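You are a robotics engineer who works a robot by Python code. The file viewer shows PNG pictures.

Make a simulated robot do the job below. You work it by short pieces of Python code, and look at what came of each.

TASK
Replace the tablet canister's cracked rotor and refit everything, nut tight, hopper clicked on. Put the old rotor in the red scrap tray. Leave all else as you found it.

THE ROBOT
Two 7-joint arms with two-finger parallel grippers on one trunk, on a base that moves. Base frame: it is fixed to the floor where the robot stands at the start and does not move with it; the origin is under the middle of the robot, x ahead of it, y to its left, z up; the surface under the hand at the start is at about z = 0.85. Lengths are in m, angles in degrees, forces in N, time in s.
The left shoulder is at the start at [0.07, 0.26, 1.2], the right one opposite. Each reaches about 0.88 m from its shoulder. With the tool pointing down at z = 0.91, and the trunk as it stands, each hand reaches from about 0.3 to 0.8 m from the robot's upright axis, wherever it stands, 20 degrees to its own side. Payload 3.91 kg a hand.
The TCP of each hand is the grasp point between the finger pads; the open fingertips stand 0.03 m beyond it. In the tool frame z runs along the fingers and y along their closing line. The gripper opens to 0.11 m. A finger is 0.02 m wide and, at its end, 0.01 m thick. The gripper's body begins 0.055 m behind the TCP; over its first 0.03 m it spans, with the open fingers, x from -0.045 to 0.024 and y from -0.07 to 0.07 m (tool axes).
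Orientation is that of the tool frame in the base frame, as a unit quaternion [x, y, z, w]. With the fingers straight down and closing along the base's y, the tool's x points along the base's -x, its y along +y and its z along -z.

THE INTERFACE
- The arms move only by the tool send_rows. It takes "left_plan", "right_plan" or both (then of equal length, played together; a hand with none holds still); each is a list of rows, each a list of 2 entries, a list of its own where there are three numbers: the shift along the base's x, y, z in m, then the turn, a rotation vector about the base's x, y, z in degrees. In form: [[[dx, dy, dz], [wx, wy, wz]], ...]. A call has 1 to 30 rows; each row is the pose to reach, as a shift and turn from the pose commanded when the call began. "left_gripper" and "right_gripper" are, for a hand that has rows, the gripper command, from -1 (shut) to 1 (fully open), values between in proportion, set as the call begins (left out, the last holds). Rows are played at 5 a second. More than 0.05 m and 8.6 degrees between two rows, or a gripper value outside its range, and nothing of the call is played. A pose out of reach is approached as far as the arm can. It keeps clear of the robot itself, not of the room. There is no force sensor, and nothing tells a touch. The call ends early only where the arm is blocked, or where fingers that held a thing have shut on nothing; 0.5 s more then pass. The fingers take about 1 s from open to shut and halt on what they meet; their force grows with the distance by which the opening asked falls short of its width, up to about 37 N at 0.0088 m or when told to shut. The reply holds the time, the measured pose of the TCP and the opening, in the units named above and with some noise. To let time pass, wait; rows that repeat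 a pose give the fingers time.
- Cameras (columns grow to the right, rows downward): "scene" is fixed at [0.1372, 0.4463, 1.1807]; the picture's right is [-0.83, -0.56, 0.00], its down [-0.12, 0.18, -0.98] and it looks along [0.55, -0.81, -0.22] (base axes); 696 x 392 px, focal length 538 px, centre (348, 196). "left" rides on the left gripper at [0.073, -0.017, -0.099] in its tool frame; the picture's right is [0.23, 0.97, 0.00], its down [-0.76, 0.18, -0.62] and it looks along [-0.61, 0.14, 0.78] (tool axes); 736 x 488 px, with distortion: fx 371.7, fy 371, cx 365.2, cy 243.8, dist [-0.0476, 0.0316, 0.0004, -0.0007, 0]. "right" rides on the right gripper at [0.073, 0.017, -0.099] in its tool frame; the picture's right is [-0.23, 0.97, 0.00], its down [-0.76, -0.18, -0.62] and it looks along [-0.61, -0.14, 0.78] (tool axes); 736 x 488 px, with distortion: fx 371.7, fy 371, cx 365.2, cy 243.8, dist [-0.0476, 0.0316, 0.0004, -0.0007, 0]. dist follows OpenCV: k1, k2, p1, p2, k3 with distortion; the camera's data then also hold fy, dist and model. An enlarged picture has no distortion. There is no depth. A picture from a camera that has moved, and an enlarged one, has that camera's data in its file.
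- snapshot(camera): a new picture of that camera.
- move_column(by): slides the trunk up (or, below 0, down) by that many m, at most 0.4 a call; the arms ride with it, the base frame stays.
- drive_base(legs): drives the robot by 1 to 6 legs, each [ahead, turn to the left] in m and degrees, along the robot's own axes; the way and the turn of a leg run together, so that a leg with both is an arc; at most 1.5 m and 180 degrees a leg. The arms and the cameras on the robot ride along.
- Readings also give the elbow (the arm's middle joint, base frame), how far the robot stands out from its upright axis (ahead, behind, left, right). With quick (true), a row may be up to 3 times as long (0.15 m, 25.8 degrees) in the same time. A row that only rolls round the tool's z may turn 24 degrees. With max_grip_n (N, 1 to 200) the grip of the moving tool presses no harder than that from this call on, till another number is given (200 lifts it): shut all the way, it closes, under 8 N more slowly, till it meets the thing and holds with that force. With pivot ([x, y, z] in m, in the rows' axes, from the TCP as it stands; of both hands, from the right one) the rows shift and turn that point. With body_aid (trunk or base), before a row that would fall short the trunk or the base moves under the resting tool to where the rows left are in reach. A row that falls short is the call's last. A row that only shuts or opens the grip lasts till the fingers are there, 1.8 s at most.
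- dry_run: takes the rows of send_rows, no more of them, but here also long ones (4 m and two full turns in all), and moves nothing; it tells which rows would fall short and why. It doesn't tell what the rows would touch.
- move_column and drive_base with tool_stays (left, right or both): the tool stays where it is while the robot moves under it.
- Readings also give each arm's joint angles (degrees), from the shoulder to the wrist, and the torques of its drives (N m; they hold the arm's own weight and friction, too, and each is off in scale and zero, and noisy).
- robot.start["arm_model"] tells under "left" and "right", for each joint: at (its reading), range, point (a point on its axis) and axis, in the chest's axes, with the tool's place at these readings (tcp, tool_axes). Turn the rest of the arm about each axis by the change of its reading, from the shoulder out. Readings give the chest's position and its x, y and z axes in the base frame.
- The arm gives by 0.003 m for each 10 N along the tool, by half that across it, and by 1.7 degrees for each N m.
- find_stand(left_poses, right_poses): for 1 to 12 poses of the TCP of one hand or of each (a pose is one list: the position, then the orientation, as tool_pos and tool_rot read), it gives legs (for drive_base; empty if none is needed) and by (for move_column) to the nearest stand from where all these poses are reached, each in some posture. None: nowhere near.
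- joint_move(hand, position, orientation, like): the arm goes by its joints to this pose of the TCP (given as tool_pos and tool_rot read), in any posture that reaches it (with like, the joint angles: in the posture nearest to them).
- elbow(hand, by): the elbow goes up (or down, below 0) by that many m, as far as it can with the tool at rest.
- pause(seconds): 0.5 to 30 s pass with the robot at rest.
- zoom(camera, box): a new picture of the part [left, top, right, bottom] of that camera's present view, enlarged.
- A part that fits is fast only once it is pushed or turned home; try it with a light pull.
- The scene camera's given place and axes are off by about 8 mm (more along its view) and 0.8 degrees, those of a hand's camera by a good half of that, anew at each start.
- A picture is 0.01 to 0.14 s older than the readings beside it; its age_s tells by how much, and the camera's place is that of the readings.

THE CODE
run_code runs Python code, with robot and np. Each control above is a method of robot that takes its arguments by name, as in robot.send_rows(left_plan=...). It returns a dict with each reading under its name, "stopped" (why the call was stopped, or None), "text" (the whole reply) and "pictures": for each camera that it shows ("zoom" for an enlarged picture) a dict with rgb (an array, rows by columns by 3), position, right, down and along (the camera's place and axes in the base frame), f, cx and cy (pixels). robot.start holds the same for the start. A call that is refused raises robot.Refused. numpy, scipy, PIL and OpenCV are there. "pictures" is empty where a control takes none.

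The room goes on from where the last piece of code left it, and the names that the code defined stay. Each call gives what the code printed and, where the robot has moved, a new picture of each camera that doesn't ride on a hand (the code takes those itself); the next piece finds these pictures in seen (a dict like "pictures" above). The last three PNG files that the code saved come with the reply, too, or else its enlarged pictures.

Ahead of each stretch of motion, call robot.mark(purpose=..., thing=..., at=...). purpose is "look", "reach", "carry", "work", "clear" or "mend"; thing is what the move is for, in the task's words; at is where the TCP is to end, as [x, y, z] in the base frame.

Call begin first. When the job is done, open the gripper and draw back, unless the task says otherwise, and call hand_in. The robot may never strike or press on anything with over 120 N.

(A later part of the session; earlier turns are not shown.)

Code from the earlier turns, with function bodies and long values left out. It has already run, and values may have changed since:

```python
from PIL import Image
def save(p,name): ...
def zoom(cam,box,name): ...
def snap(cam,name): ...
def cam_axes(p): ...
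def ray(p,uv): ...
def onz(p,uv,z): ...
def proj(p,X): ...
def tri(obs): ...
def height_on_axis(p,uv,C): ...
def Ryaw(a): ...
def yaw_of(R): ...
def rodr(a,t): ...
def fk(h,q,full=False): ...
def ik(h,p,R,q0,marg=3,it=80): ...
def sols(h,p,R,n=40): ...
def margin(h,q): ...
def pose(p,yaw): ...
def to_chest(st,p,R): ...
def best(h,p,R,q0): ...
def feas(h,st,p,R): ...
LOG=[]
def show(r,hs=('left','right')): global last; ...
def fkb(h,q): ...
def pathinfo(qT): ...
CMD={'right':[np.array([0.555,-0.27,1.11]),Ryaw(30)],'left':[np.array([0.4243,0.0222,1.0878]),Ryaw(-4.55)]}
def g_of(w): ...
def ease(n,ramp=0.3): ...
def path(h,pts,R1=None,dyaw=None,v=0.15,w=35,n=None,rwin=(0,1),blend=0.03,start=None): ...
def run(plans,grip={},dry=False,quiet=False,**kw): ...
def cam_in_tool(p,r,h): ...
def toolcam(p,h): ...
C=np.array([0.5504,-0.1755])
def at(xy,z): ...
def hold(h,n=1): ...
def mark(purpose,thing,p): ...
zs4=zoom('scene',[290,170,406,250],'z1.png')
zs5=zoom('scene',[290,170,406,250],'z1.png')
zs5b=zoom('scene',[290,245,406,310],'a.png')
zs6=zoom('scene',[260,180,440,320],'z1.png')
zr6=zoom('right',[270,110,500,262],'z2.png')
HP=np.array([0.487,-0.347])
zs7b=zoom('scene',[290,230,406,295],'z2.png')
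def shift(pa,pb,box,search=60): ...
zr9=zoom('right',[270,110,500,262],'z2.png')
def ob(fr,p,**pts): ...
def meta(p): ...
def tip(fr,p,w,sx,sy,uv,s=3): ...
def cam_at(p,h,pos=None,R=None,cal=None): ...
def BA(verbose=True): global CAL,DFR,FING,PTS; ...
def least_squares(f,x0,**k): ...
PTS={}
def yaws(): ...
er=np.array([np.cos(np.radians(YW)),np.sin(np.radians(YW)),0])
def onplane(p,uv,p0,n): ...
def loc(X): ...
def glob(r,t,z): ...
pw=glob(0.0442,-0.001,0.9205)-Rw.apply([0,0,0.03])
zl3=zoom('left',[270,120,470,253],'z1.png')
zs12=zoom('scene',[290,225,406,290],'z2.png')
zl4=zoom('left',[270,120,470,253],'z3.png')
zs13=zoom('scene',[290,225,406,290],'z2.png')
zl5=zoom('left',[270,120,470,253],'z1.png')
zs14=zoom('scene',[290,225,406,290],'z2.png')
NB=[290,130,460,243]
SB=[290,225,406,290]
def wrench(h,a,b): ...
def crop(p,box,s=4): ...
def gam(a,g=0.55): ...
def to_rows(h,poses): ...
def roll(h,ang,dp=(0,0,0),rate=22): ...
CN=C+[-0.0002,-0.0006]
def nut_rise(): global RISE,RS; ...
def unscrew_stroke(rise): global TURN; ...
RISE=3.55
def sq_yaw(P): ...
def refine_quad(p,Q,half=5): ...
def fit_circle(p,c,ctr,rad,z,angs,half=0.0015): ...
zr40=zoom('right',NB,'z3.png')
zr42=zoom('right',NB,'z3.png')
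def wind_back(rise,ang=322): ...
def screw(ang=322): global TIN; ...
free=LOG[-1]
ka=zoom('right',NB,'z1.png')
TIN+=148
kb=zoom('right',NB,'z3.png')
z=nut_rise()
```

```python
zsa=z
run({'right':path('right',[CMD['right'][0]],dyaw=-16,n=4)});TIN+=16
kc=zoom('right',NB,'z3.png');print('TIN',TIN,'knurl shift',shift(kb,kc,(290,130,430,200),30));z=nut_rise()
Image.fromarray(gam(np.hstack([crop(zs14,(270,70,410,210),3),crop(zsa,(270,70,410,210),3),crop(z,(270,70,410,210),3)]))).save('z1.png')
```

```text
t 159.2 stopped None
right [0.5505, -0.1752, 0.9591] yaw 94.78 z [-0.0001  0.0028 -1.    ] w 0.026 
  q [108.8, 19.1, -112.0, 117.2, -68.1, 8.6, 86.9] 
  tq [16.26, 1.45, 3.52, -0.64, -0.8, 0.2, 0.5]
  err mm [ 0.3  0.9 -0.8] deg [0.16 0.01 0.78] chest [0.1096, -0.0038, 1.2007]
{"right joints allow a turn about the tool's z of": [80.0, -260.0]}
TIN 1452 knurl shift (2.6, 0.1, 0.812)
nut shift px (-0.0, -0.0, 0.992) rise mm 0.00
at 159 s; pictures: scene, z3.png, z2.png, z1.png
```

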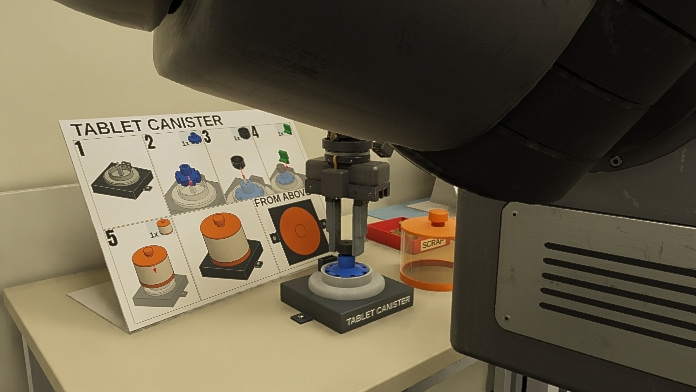

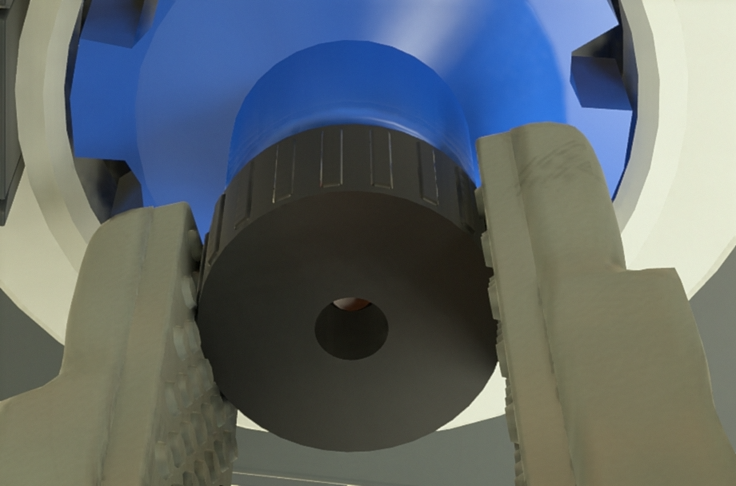

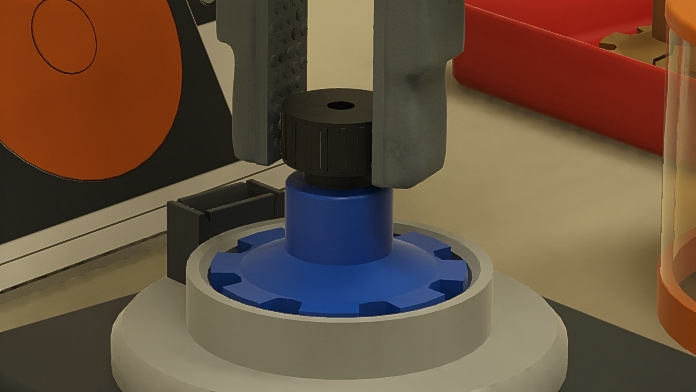

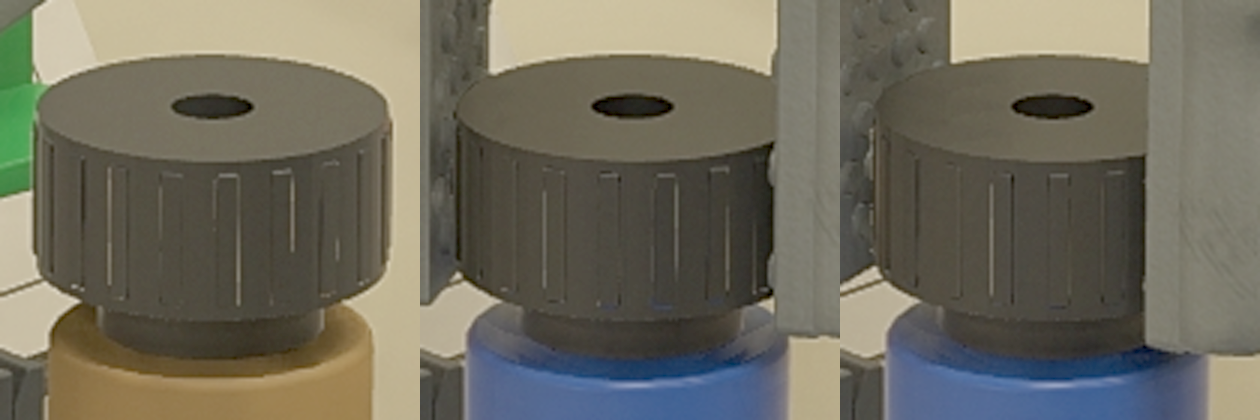

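```python
zsb=z
run({'right':path('right',[CMD['right'][0]],dyaw=-12,n=3)});TIN+=12
kd=zoom('right',NB,'z3.png');z=nut_rise()
Image.fromarray(gam(np.hstack([crop(zsa,(270,70,410,210),3),crop(zsb,(270,70,410,210),3),crop(z,(270,70,410,210),3)]))).save('z1.png')
```

```text
t 160.2 stopped None
right [0.5523, -0.1754, 0.9597] yaw 82.46 z [ 0.0015  0.0013 -1.    ] w 0.0268 
  q [108.2, 19.4, -111.0, 117.2, -69.1, 8.4, 99.3] 
  tq [15.83, 0.61, 3.56, -0.28, -0.35, 0.51, 0.24]
  err mm [ 2.1  0.7 -0.2] deg [ 0.08 -0.09  0.46] chest [0.1096, -0.0041, 1.2008]
{"right joints allow a turn about the tool's z of": [70.0, -270.0]}
nut shift px (-0.2, 0.0, 0.966) rise mm -0.00
at 160 s; pictures: scene, z3.png, z2.png, z1.png
```

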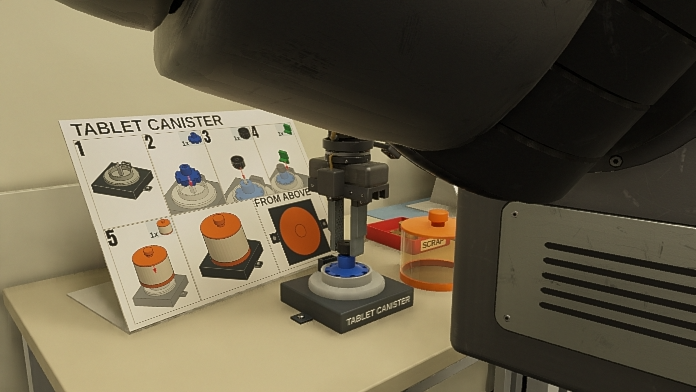

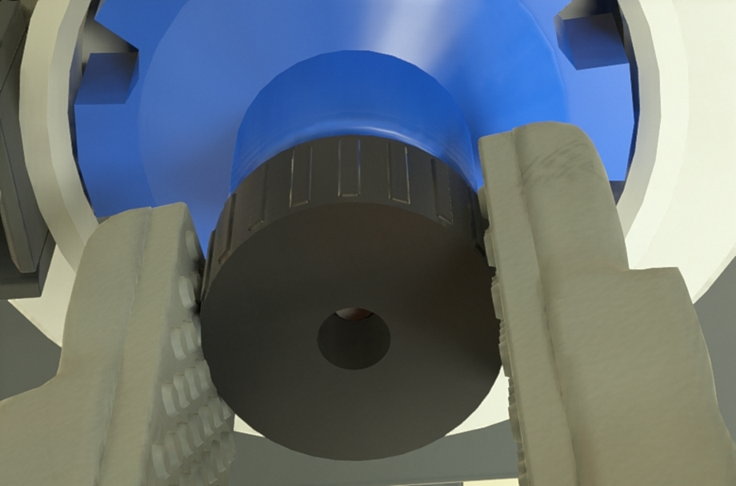

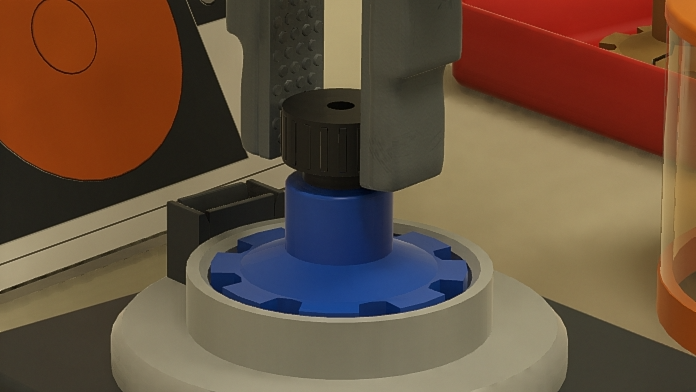

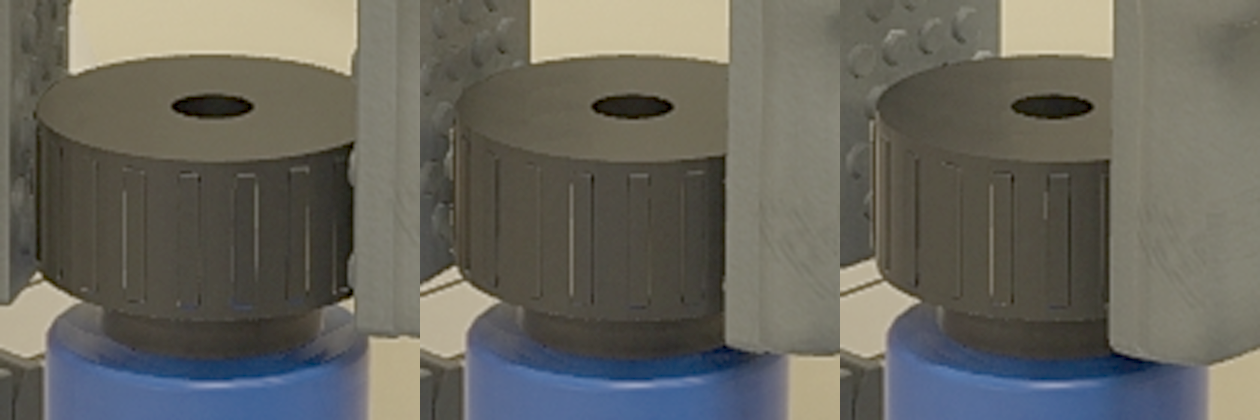

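```python
mark('clear','nut',at(HP,1.025))
run({'right':hold('right')},{'right':g_of(0.05)},quiet=True)
mark('carry','green wiper',pw)
pr=path('right',[at(CN,1.025),at(HP,1.025)],dyaw=30-yaw_of(CMD['right'][1]),n=12,blend=0.035,rwin=(0.1,1))
pl=hold('left',4)+path('left',[pw+[0,0,0.075],pw+[0,0,0.022]],n=18,blend=0.05)
run({'left':pl,'right':pr})
zl50=zoom('left',[270,120,470,253],'z1.png');zs50=zoom('scene',SB,'z2.png');l50=snap('left','l0.png')
print('wiper in hand',shift(zl5,zl50,(310,150,420,410),15),'holder in cam',shift(zl5,zl50,(280,90,400,135),25),'scene wiper',shift(zs14,zs50,(175,95,275,185),20))
```

```text
t 160.9 stopped None
  err mm [-0.8  0.7 -1.7] deg [-0.1  -0.24 -0.03] chest [0.1093, -0.0041, 1.2007]
{"right joints allow a turn about the tool's z of": [70.0, -270.0]}
t 165.8 stopped None
left [0.5953, -0.1786, 0.9708] yaw 74.92 z [-0.0897 -0.3268 -0.9408] w 0.0108 
  q [103.3, -8.4, -107.8, 79.3, -52.2, 19.8, -96.0] 
  tq [20.88, 2.53, 6.98, -1.98, 0.92, 0.13, -0.23]
right [0.4869, -0.3474, 1.024] yaw 30.27 z [ 0.001  -0.0039 -1.    ] w 0.0497 
  q [125.6, 47.4, -119.5, 133.1, -72.7, 15.4, 137.1] 
  tq [13.05, -4.18, 3.8, -0.91, -0.05, -0.02, -0.09]
  err mm [-0.2 -0.6  0.1] deg [ 0.21  0.03 -0.11] chest [0.1092, -0.0046, 1.201]
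  err mm [-0.1 -0.4 -1. ] deg [-0.22 -0.06  0.27] chest [0.1092, -0.0046, 1.201]
{"left joints allow a turn about the tool's z of": [100.0, -280.0], "right joints allow a turn about the tool's z of": [30.0, -310.0]}
wiper in hand (-0.0, 0.8, 0.996) holder in cam (2.4, -0.1, 0.997) scene wiper (-1.9, -2.7, 0.876)
at 166 s; pictures: scene, z1.png, z2.png, l0.png
```

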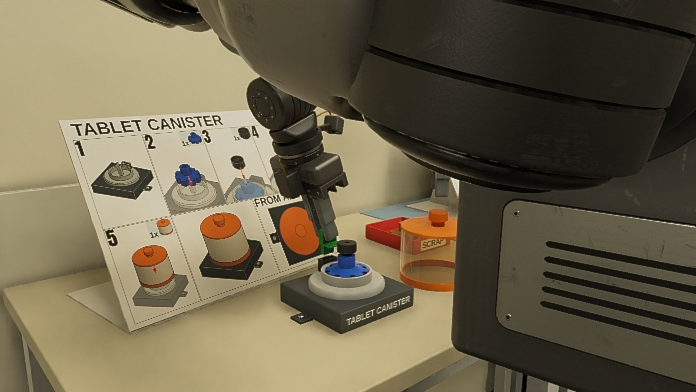

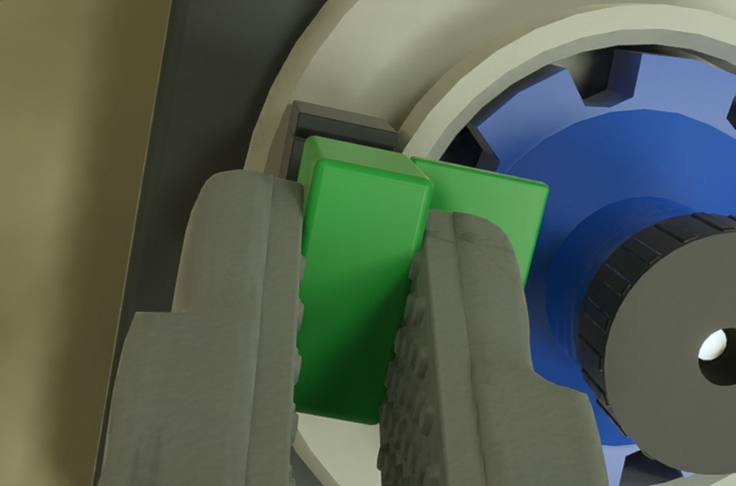

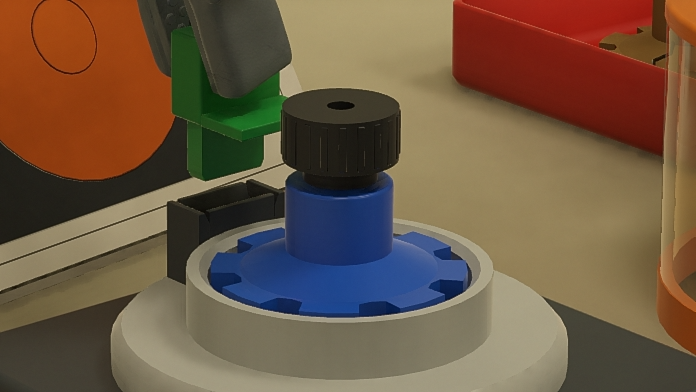

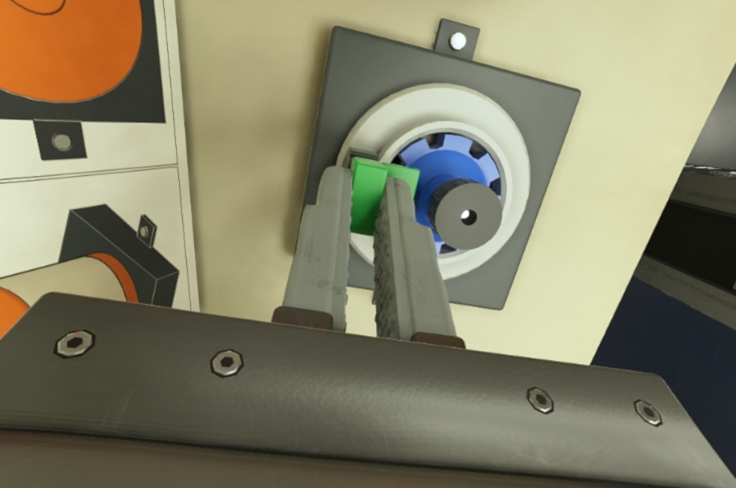

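```python
free=LOG[-1];pw2=pw-0.0002*er
run({'left':path('left',[pw2],v=0.025)})
zl51=zoom('left',[270,120,470,253],'z1.png');zs51=zoom('scene',SB,'z2.png')
print(wrench('left',free,LOG[-1]),'in hand',shift(zl4,zl51,(310,150,420,410),15),'holder in cam',shift(zl4,zl51,(285,100,420,135),25),'scene wiper',shift(zs13,zs51,(202,190,280,228),30))
```

```text
t 167.4 stopped None
left [0.5958, -0.1786, 0.9485] yaw 74.93 z [-0.0912 -0.3279 -0.9403] w 0.0108 
  q [101.1, -8.7, -109.2, 78.6, -51.1, 18.3, -96.8] 
  tq [21.06, 1.57, 6.38, -2.45, 0.92, 0.0, -0.29]
  err mm [ 0.5 -0.7 -0.2] deg [ 0.14  0.12 -0.12] chest [0.1091, -0.0046, 1.201]
{"left joints allow a turn about the tool's z of": [100.0, -280.0]}
[ 0.8  -0.53 -1.32 -0.07] in hand (-1.0, 0.5, 0.993) holder in cam (1.9, 1.9, 0.993) scene wiper (-0.7, -1.0, 0.968)
at 167 s; pictures: scene, z1.png, z2.png
```

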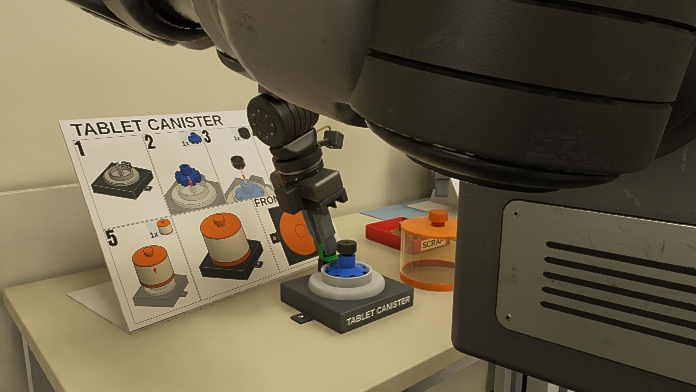

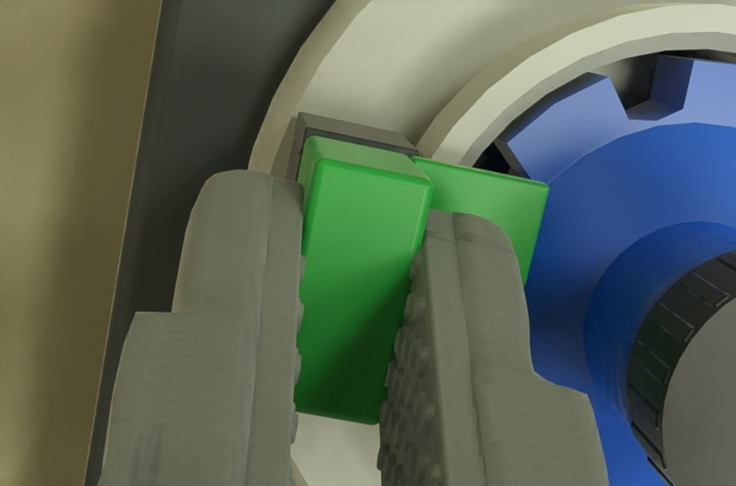

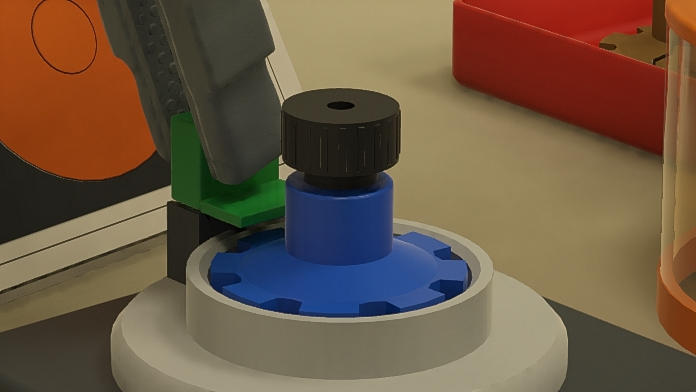

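```python
free=LOG[-1]
mark('work','green wiper',pw2+[0,0,-0.005])
run({'left':path('left',[pw2+[0,0,-0.0055]],n=3)})
def wip():
    zl=zoom('left',[270,120,470,253],'z1.png');z=zoom('scene',SB,'z2.png')
    print(wrench('left',free,LOG[-1]),'in hand',shift(zl4,zl,(310,150,420,410),15),'holder in cam',shift(zl4,zl,(285,100,420,135),25),'scene wiper',shift(zs13,z,(202,190,280,228),30));return zl,z
zl52,zs52=wip()
run({'left':path('left',[pw2+[0,0,0.0015]],n=3)})
zl53,zs53=wip()
Image.fromarray(gam(np.hstack([crop(q,(150,100,300,250),3) for q in (zs12,zs52,zs53)]),0.7)).save('z3.png')
```

```text
t 168.4 stopped None
left [0.5957, -0.1785, 0.9485] yaw 74.87 z [-0.086  -0.3313 -0.9396] w 0.0108 
  q [100.9, -8.8, -109.2, 78.4, -51.0, 18.2, -97.0] 
  tq [16.3, 0.65, 3.4, -1.19, 0.09, -0.04, -0.28]
  err mm [ 0.4 -0.6  5.3] deg [-0.06 -0.17 -0.06] chest [0.1089, -0.0034, 1.2009]
{"left joints allow a turn about the tool's z of": [100.0, -280.0]}
[ -0.49  -0.58 -10.37   0.01] in hand (-0.9, 0.6, 0.993) holder in cam (1.8, 2.3, 0.991) scene wiper (-1.3, 0.3, 0.959)
t 169.4 stopped None
left [0.5961, -0.1787, 0.9511] yaw 74.90 z [-0.0885 -0.3283 -0.9404] w 0.0108 
  q [101.3, -8.6, -109.0, 78.8, -51.2, 18.3, -96.7] 
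  tq [21.53, 1.35, 6.71, -2.35, 0.77, 0.21, -0.3]
  err mm [ 0.8 -0.8  0.9] deg [ 0.12 -0.04 -0.1 ] chest [0.1092, -0.0044, 1.2012]
{"left joints allow a turn about the tool's z of": [100.0, -280.0]}
[-0.79  1.19  1.64 -0.01] in hand (-1.1, 0.6, 0.993) holder in cam (0.4, -2.9, 0.994) scene wiper (-1.0, -5.1, 0.944)
at 169 s; pictures: scene, z1.png, z2.png, z3.png
```

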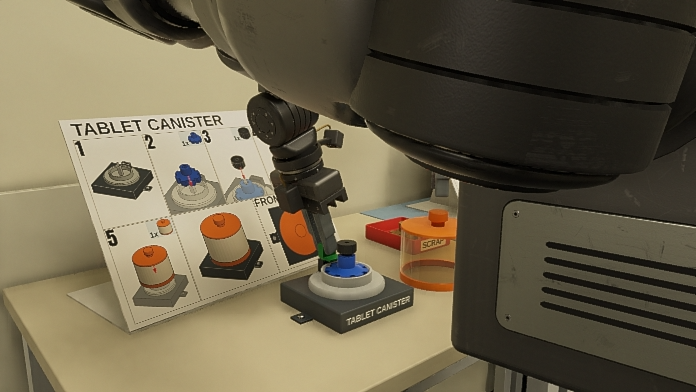

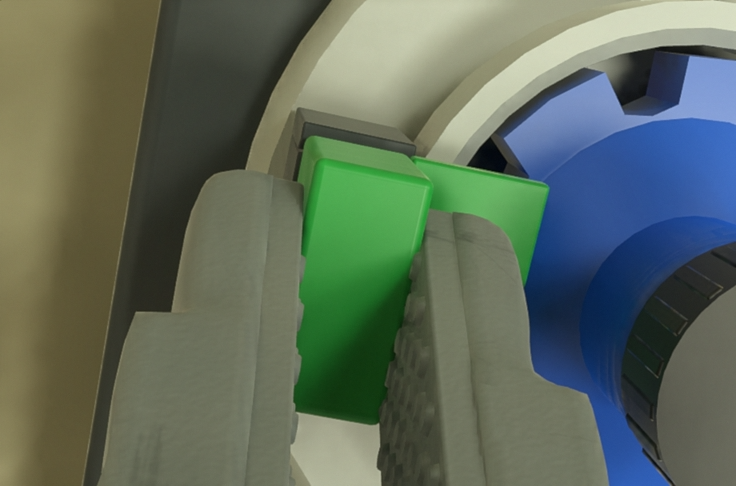

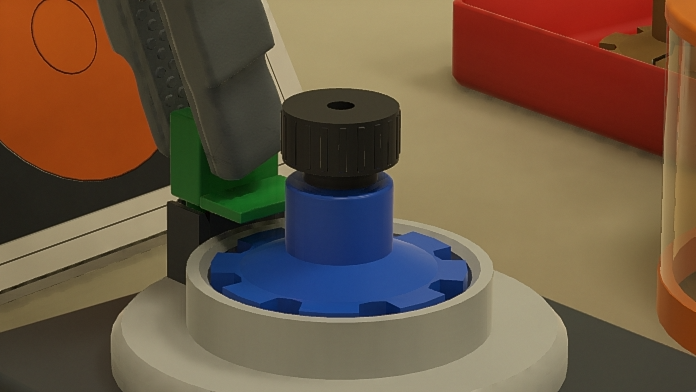

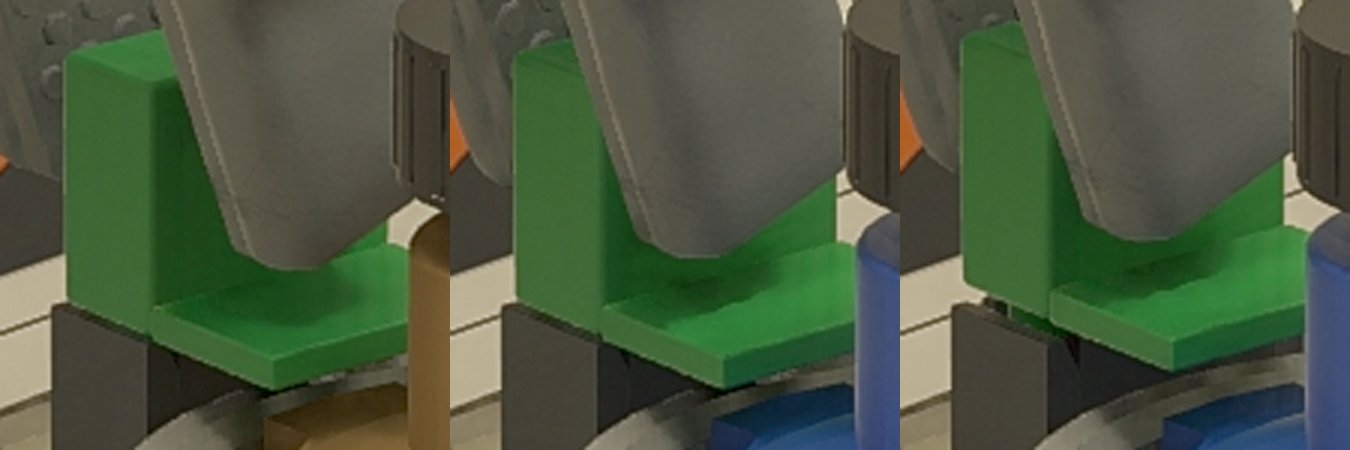

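```python
for n,a,b in [('first grip',zs12,zs13),('untouched',zs7b,zs12),('pressed',zs12,zs52)]:
    print(n,'blade',shift(a,b,(215,205,275,226),40),'back',shift(a,b,(165,150,185,195),40),'holder',shift(a,b,(160,205,185,270),40))
print('hand cam: holder',shift(zl3,zl4,(285,100,420,135),25),'blade',shift(zl3,zl4,(500,165,560,215),25),'top',shift(zl3,zl4,(320,155,425,195),25))
Image.fromarray(gam(np.hstack([crop(q,(155,170,295,240),5) for q in (zs12,zs13)]),0.7)).save('z1.png')
Image.fromarray(gam(np.hstack([crop(q,(280,95,570,230),3) for q in (zl3,zl4)]),0.8)).save('z2.png')
# the latched hopper for comparison
print('hopper on gripping',shift(zs4,zs5,(430,240,555,340),10))
```

```text
first grip blade (0.5, -1.2, 0.777) back (0.3, 0.1, 0.972) holder (-0.0, 0.0, 1.0)
untouched blade (-0.2, 30.0, 0.981) back (-0.0, 30.0, 0.995) holder (0.1, 30.2, 0.942)
pressed blade (-1.2, -0.8, 0.764) back (-0.2, 0.1, 0.983) holder (-0.0, 0.0, 0.999)
hand cam: holder (1.3, -3.3, 0.994) blade (0.6, -4.7, 0.979) top (1.5, -4.1, 0.974)
hopper on gripping (0.2, 0.6, 0.984)
at 169 s; pictures: z1.png, z2.png
```

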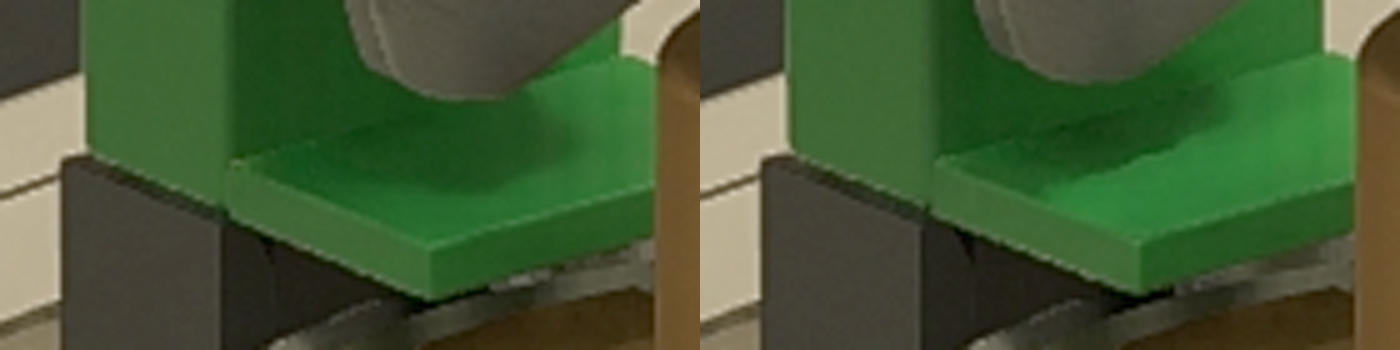

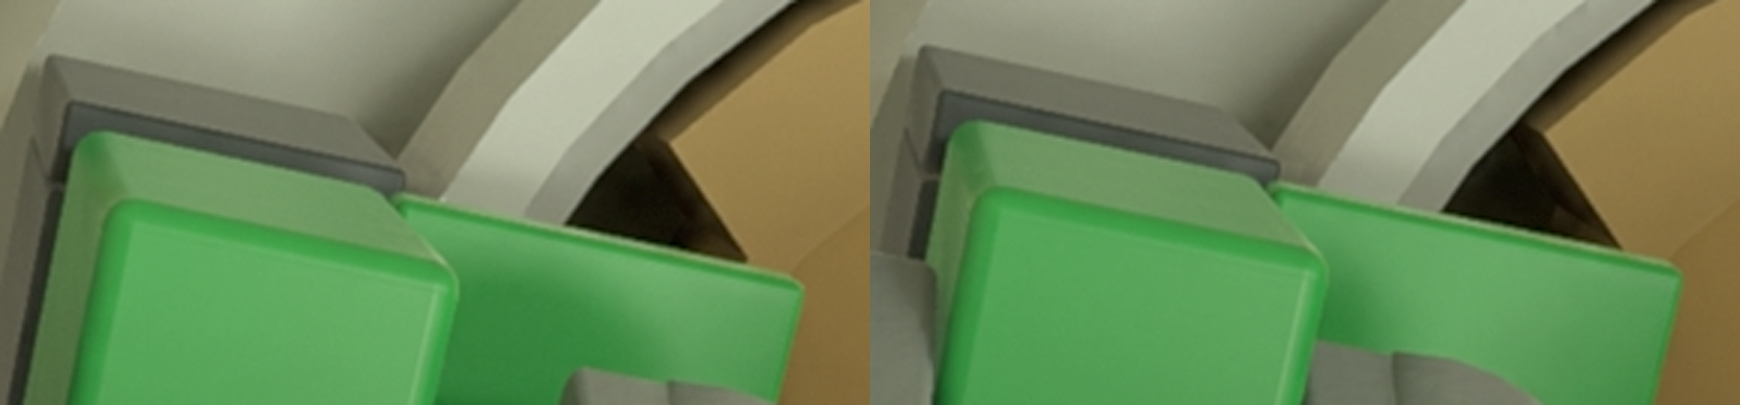

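```python
mark('work','green wiper',pw2)
pl=path('left',[pw2+[0,0,-0.011]],n=4);pl+=[pl[-1]];pl+=path('left',[pw2+[0,0,-0.001]],n=3,start=pl[-1])
run({'left':pl})
zl54,zs54=wip()
LEND=np.array([0.52,0.20,1.08])
mark('clear','green wiper',LEND)
run({'left':hold('left')},{'left':g_of(0.022)},quiet=True);print(last['left_width'])
assert last['left_width']>0.019
HP2=HP+[-0.0002,-0.0004]
mark('reach','hopper',at(HP2,0.9812))
run({'left':path('left',[pw+[0,0,0.075],LEND],n=15,blend=0.04),'right':hold('right',7)+path('right',[at(HP2,0.9812)],n=8)})
zs55=zoom('scene',SB,'z2.png');zr55=zoom('right',[270,110,500,262],'z3.png')
print(shift(zs7b,zs55,(170,65,282,200),40),shift(zr9,zr55,(230,130,410,250)))
```

```text
t 171.2 stopped None
left [0.5952, -0.1784, 0.9487] yaw 74.81 z [-0.0888 -0.3284 -0.9403] w 0.0108 
  q [101.0, -8.6, -109.0, 78.9, -51.1, 17.9, -96.7] 
  tq [19.95, 1.48, 5.75, -1.62, 0.42, 0.29, -0.26]
  err mm [-0.1 -0.5  1. ] deg [ 0.1  -0.05 -0.19] chest [0.1094, -0.0046, 1.2009]
{"left joints allow a turn about the tool's z of": [100.0, -280.0]}
[-1.41  1.54 -1.33  0.03] in hand (-0.9, 0.6, 0.994) holder in cam (-1.4, 2.6, 0.987) scene wiper (1.0, 0.8, 0.957)
t 171.9 stopped None
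  err mm [ 0.3 -0.4  0.5] deg [ 0.12 -0.04 -0.1 ] chest [0.1094, -0.0045, 1.2012]
{"left joints allow a turn about the tool's z of": [100.0, -280.0]}
0.0216
t 175.3 stopped None
left [0.5214, 0.2, 1.081] yaw 74.80 z [-0.0891 -0.331  -0.9394] w 0.0216 
  q [123.4, 52.0, -105.8, 131.8, -63.7, 28.4, -103.5] 
  tq [14.29, -5.45, 6.09, -2.99, 0.7, 0.32, -0.23]
right [0.4872, -0.3483, 0.9811] yaw 30.27 z [ 0.001  -0.0039 -1.    ] w 0.0497 
  q [118.9, 47.4, -121.0, 132.9, -70.7, 8.0, 136.8] 
  tq [13.51, -3.2, 3.85, -0.37, -0.03, -0.05, -0.05]
  err mm [1.4 0.  1. ] deg [-0.06 -0.03 -0.18] chest [0.1092, -0.0044, 1.2015]
  err mm [ 0.4 -0.9 -0.1] deg [-0.22 -0.06  0.27] chest [0.1092, -0.0044, 1.2015]
{"left joints allow a turn about the tool's z of": [70.0, -270.0], "right joints allow a turn about the tool's z of": [30.0, -300.0]}
(0.5, 30.2, 0.958) (1.4, 4.5, 0.957)
at 175 s; pictures: scene, z1.png, z2.png, z3.png
```

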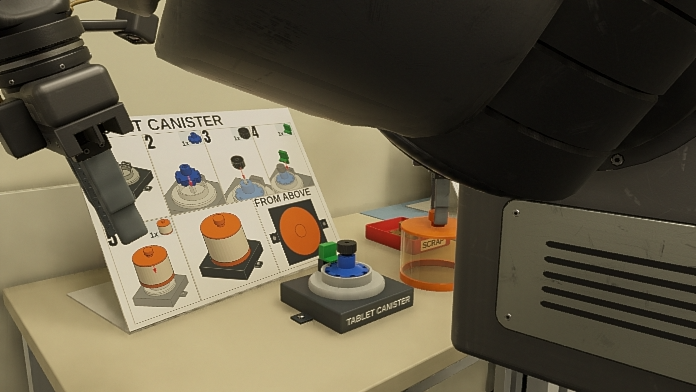

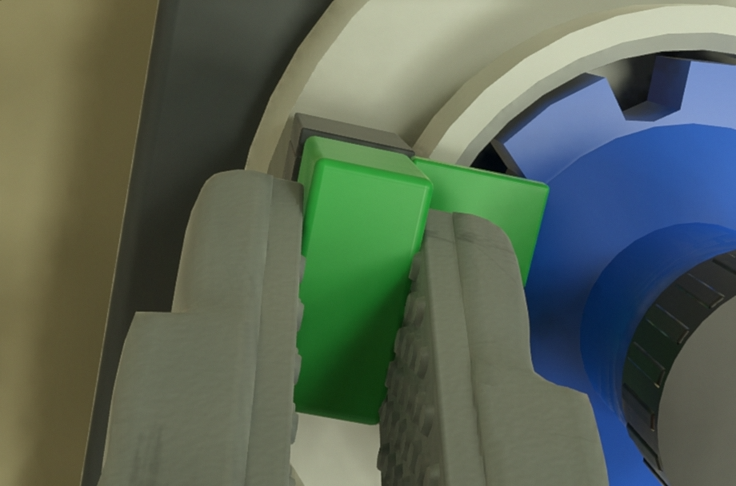

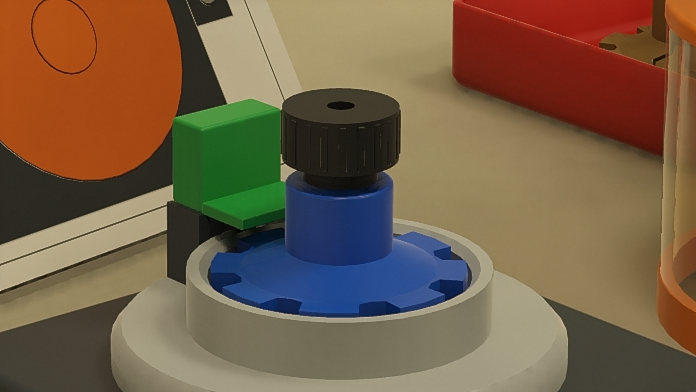

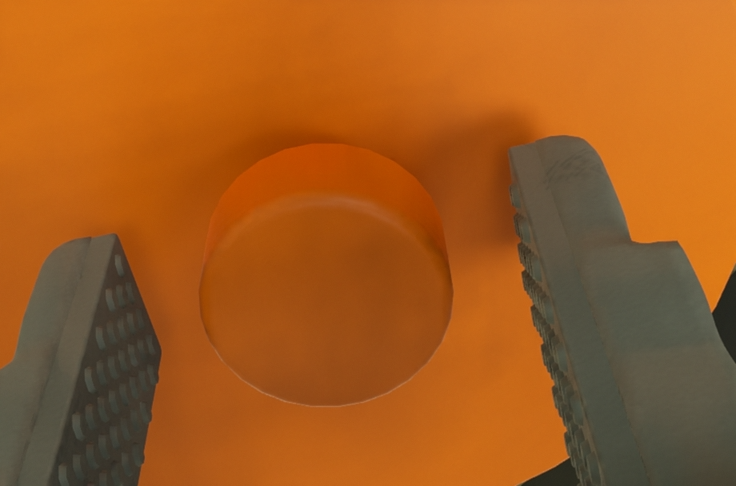

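```python
run({'right':hold('right')},{'right':-1},quiet=True);print(last['right_width'])
assert 0.028<last['right_width']<0.033
CH=C+[-0.0002,-0.0005]
mark('carry','hopper',at(CH,1.012))
run({'right':path('right',[at(HP2,1.115),at(CH,1.115),at(CH,1.084)],v=0.14,blend=0.025)})
zs56=zoom('scene',[260,160,440,300],'z1.png');zr56=zoom('right',[270,110,500,262],'z2.png')
print(shift(zr6,zr56,(230,130,410,250)))
c=cam_at(zs56,'scene');rt=np.array(c['right']);print(proj(c,[at(C,0.957)-0.0605*rt,at(C,0.957)+0.0605*rt]))
```

```text
t 176.4 stopped None
  err mm [ 0.6 -0.4 -0.1] deg [-0.22 -0.06  0.27] chest [0.1093, -0.0042, 1.2015]
{"right joints allow a turn about the tool's z of": [30.0, -300.0]}
0.0305
t 180.1 stopped None
right [0.5494, -0.1772, 1.0828] yaw 30.27 z [-0.0009 -0.0044 -1.    ] w 0.0305 
  q [127.6, 19.1, -112.8, 116.6, -65.8, 27.4, 151.4] 
  tq [15.17, 0.46, 3.59, -2.46, -0.13, -0.01, -0.12]
  err mm [-0.8 -1.2 -1.2] deg [-0.25  0.05  0.27] chest [0.1104, -0.0043, 1.1985]
{"right joints allow a turn about the tool's z of": [20.0, -330.0]}
(1.1, 3.5, 0.971)
[[220.5097 208.0597]
 [459.1033 208.0597]]
at 180 s; pictures: scene, z1.png, z2.png
```

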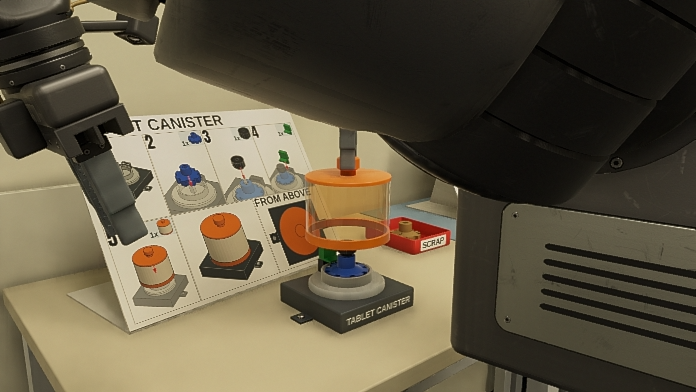

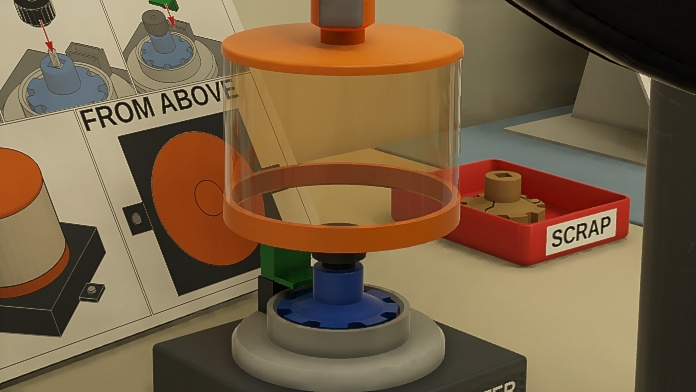

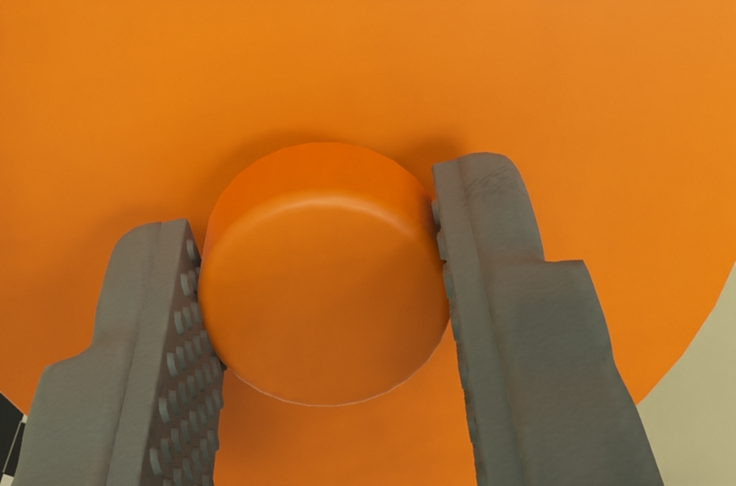

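```python
CH=C+[0.0004,0.0001]
run({'right':path('right',[at(CH,1.075),at(CH,1.032)],v=0.06,blend=0.001)})
zs57=zoom('scene',[260,180,440,320],'z1.png');zs57b=zoom('scene',[290,245,406,310],'z2.png');r57=snap('right','r0.png')
print(shift(zs6,zs57,(215,55,465,130),15),shift(zs6,zs57,(220,240,460,300),15))
c=cam_at(r57,'right',*CMD['right']);print(proj(c,[PTS['Rs'],PTS['FLt'],PTS['cardR']]))
l57=snap('left','l0.png');save(zs57b,'z2.png');save(r57,'r0.png')
```

```text
t 181.7 stopped None
right [0.5518, -0.1755, 1.0312] yaw 30.27 z [ 0.001  -0.0039 -1.    ] w 0.0305 
  q [121.7, 18.3, -115.2, 117.9, -63.6, 19.9, 152.8] 
  tq [17.01, 0.09, 3.94, -1.66, 0.03, 0.05, -0.09]
  err mm [ 1.  -0.1 -0.8] deg [-0.22 -0.06  0.27] chest [0.1096, -0.0047, 1.1999]
{"right joints allow a turn about the tool's z of": [20.0, -330.0]}
(-1.2, -1.5, 0.897) (-0.3, -1.0, 0.933)
[[265.7688  22.8539]
 [516.326   64.9185]
 [129.3828 169.9479]]
at 182 s; pictures: scene, l0.png, z2.png, r0.png
```

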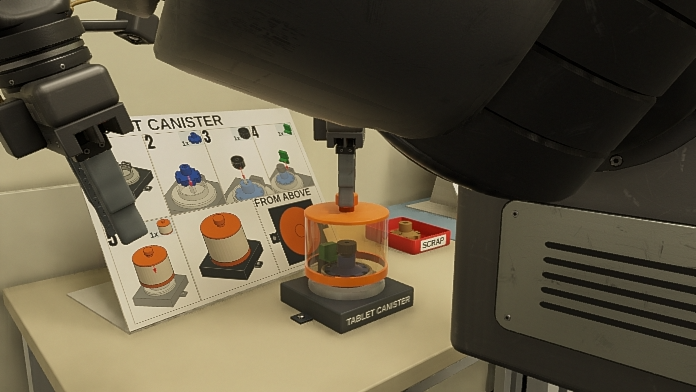

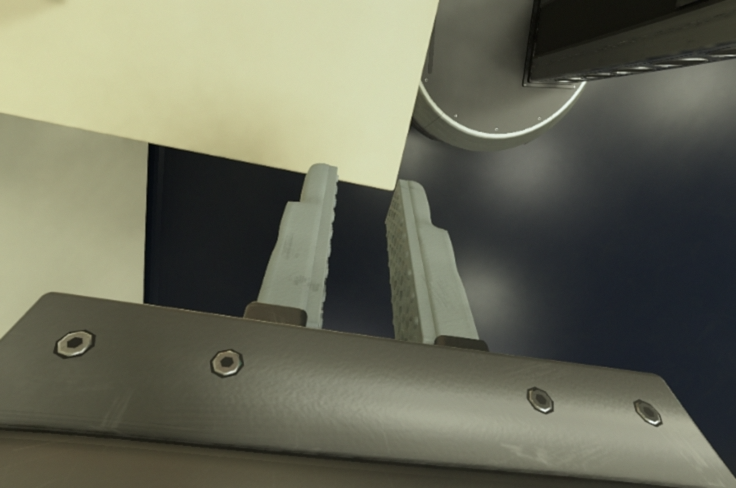

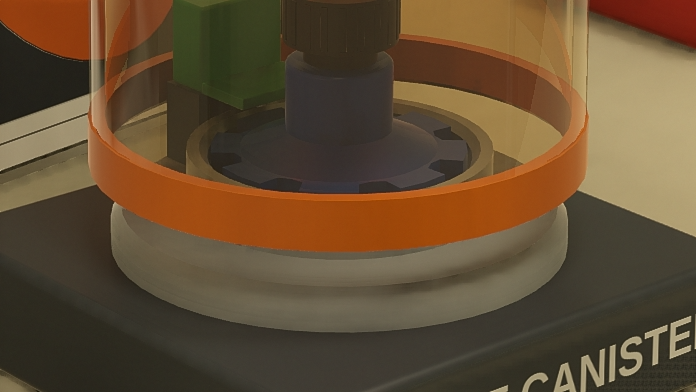

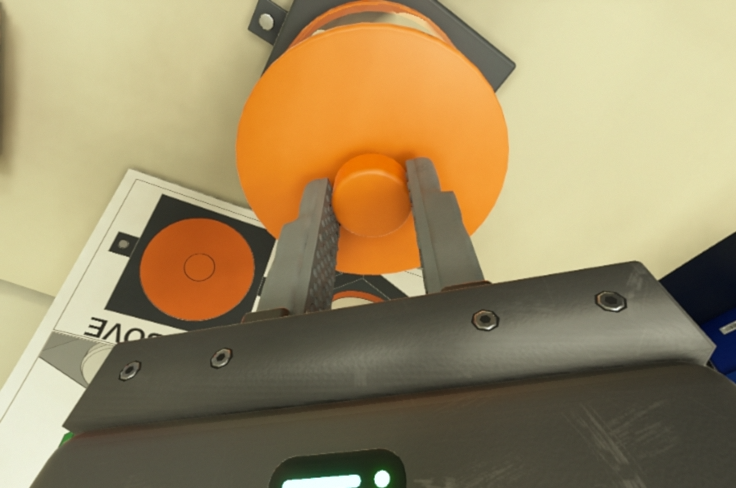

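```python
free=LOG[-1];CH=C+[0.0001,-0.0001]
def hop():
    a=zoom('scene',[290,170,406,250],'z1.png');b=zoom('scene',[290,245,406,310],'z2.png');c=zoom('right',[270,110,500,262],'z3.png')
    print(wrench('right',free,LOG[-1]),'lid',shift(zs4,a,(430,240,555,340),30),'rim',shift(zs5b,b,(200,280,480,350),40),'in hand',shift(zr56,c,(230,130,410,250)));return a,b,c
run({'right':path('right',[at(CH,1.011)],v=0.025)})
h1=hop();save(zs5b,'z3.png')
```

```text
t 183.3 stopped None
right [0.5505, -0.1754, 1.0113] yaw 30.27 z [ 0.0016 -0.0058 -1.    ] w 0.0305 
  q [119.2, 17.9, -115.9, 118.0, -63.2, 17.0, 153.0] 
  tq [15.74, 0.61, 3.75, -1.37, 0.14, 0.0, -0.11]
  err mm [0.  0.2 0.3] deg [-0.33 -0.09  0.27] chest [0.1095, -0.0047, 1.1999]
{"right joints allow a turn about the tool's z of": [20.0, -330.0]}
[ 0.13  0.4  -2.44  0.02] lid (-0.9, -2.6, 0.962) rim (-1.8, -5.0, 0.963) in hand (-0.5, 0.3, 0.963)
at 183 s; pictures: scene, z1.png, z2.png, z3.png
```

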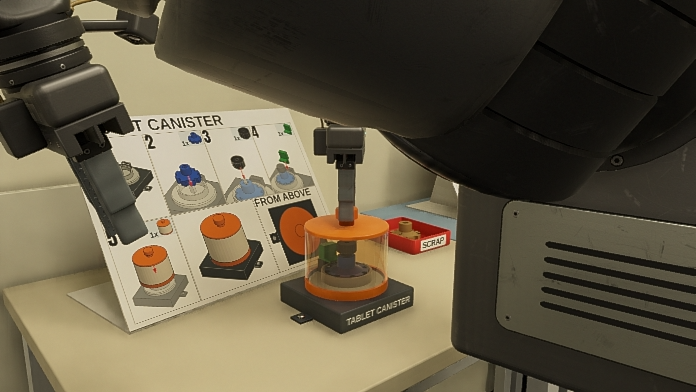

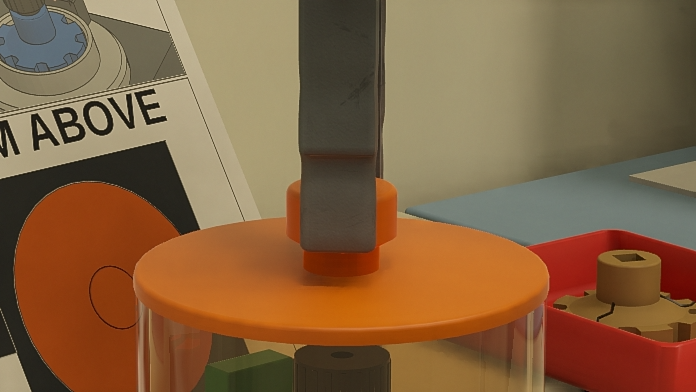

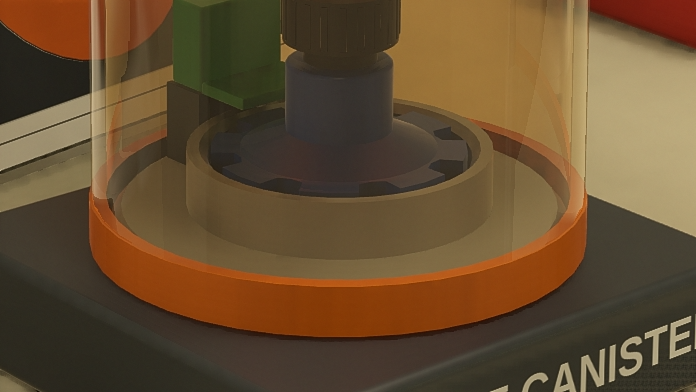

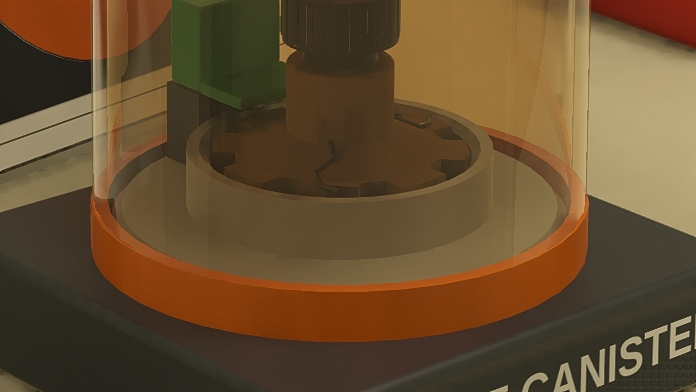

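```python
mark('work','hopper',at(CH,1.010))
CH=C+[-0.0002,-0.0003]
run({'right':path('right',[at(CH,1.000)],n=5)})
h2=hop()
```

```text
t 184.5 stopped None
right [0.5498, -0.1758, 1.0113] yaw 30.27 z [ 0.0025 -0.0014 -1.    ] w 0.0305 
  q [118.8, 18.1, -116.0, 117.8, -63.2, 16.7, 152.6] 
  tq [8.0, -1.27, 0.68, 0.47, 0.83, -0.17, -0.15]
  err mm [-0.4 -0.  11.3] deg [-0.08 -0.14  0.27] chest [0.1083, -0.0044, 1.2007]
{"right joints allow a turn about the tool's z of": [20.0, -330.0]}
[  0.58   2.93 -21.74   0.06] lid (-0.0, 0.0, 0.996) rim (0.5, -1.6, 0.984) in hand (-0.6, 0.6, 0.958)
at 185 s; pictures: scene, z1.png, z2.png, z3.png
```

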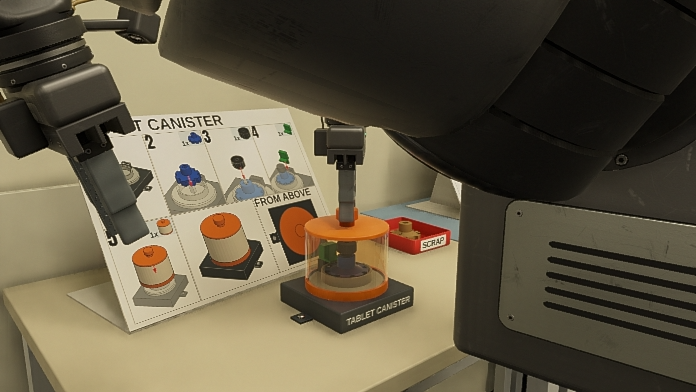

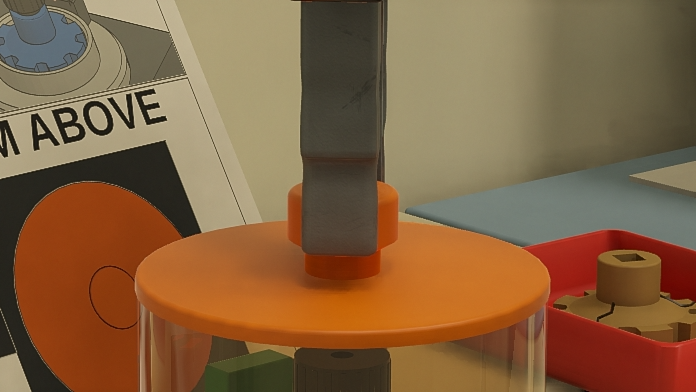

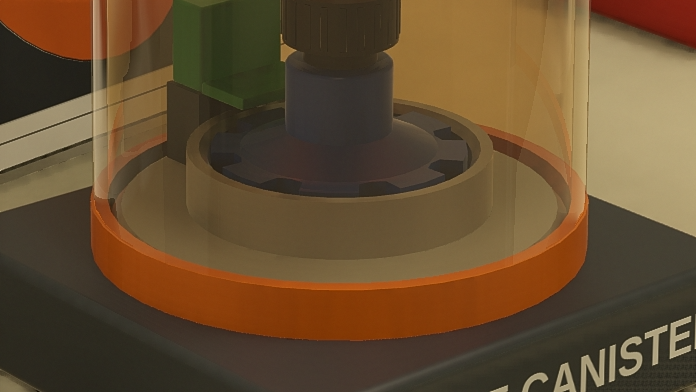

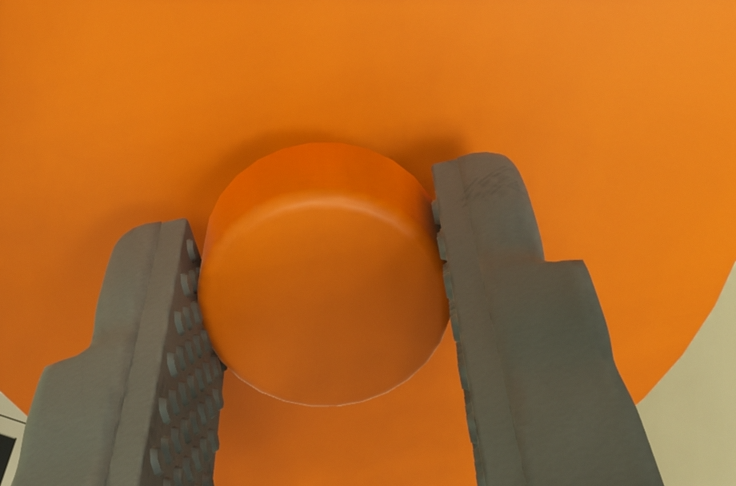

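```python
run({'right':path('right',[at(CH,1.0132)],n=5)})
h3=hop()
```

```text
t 185.8 stopped None
right [0.5498, -0.1758, 1.0113] yaw 30.27 z [ 0.003  -0.0033 -1.    ] w 0.0305 
  q [119.0, 18.1, -115.6, 118.3, -63.4, 16.7, 153.1] 
  tq [18.3, 0.04, 5.37, -2.14, 0.18, 0.15, -0.06]
  err mm [-0.4 -0.  -1.9] deg [-0.19 -0.17  0.27] chest [0.1106, -0.0045, 1.2003]
{"right joints allow a turn about the tool's z of": [20.0, -330.0]}
[-0.48  0.68  4.62 -0.03] lid (-0.0, 0.0, 0.996) rim (0.4, -1.7, 0.986) in hand (-0.6, 0.5, 0.96)
at 186 s; pictures: scene, z1.png, z2.png, z3.png
```

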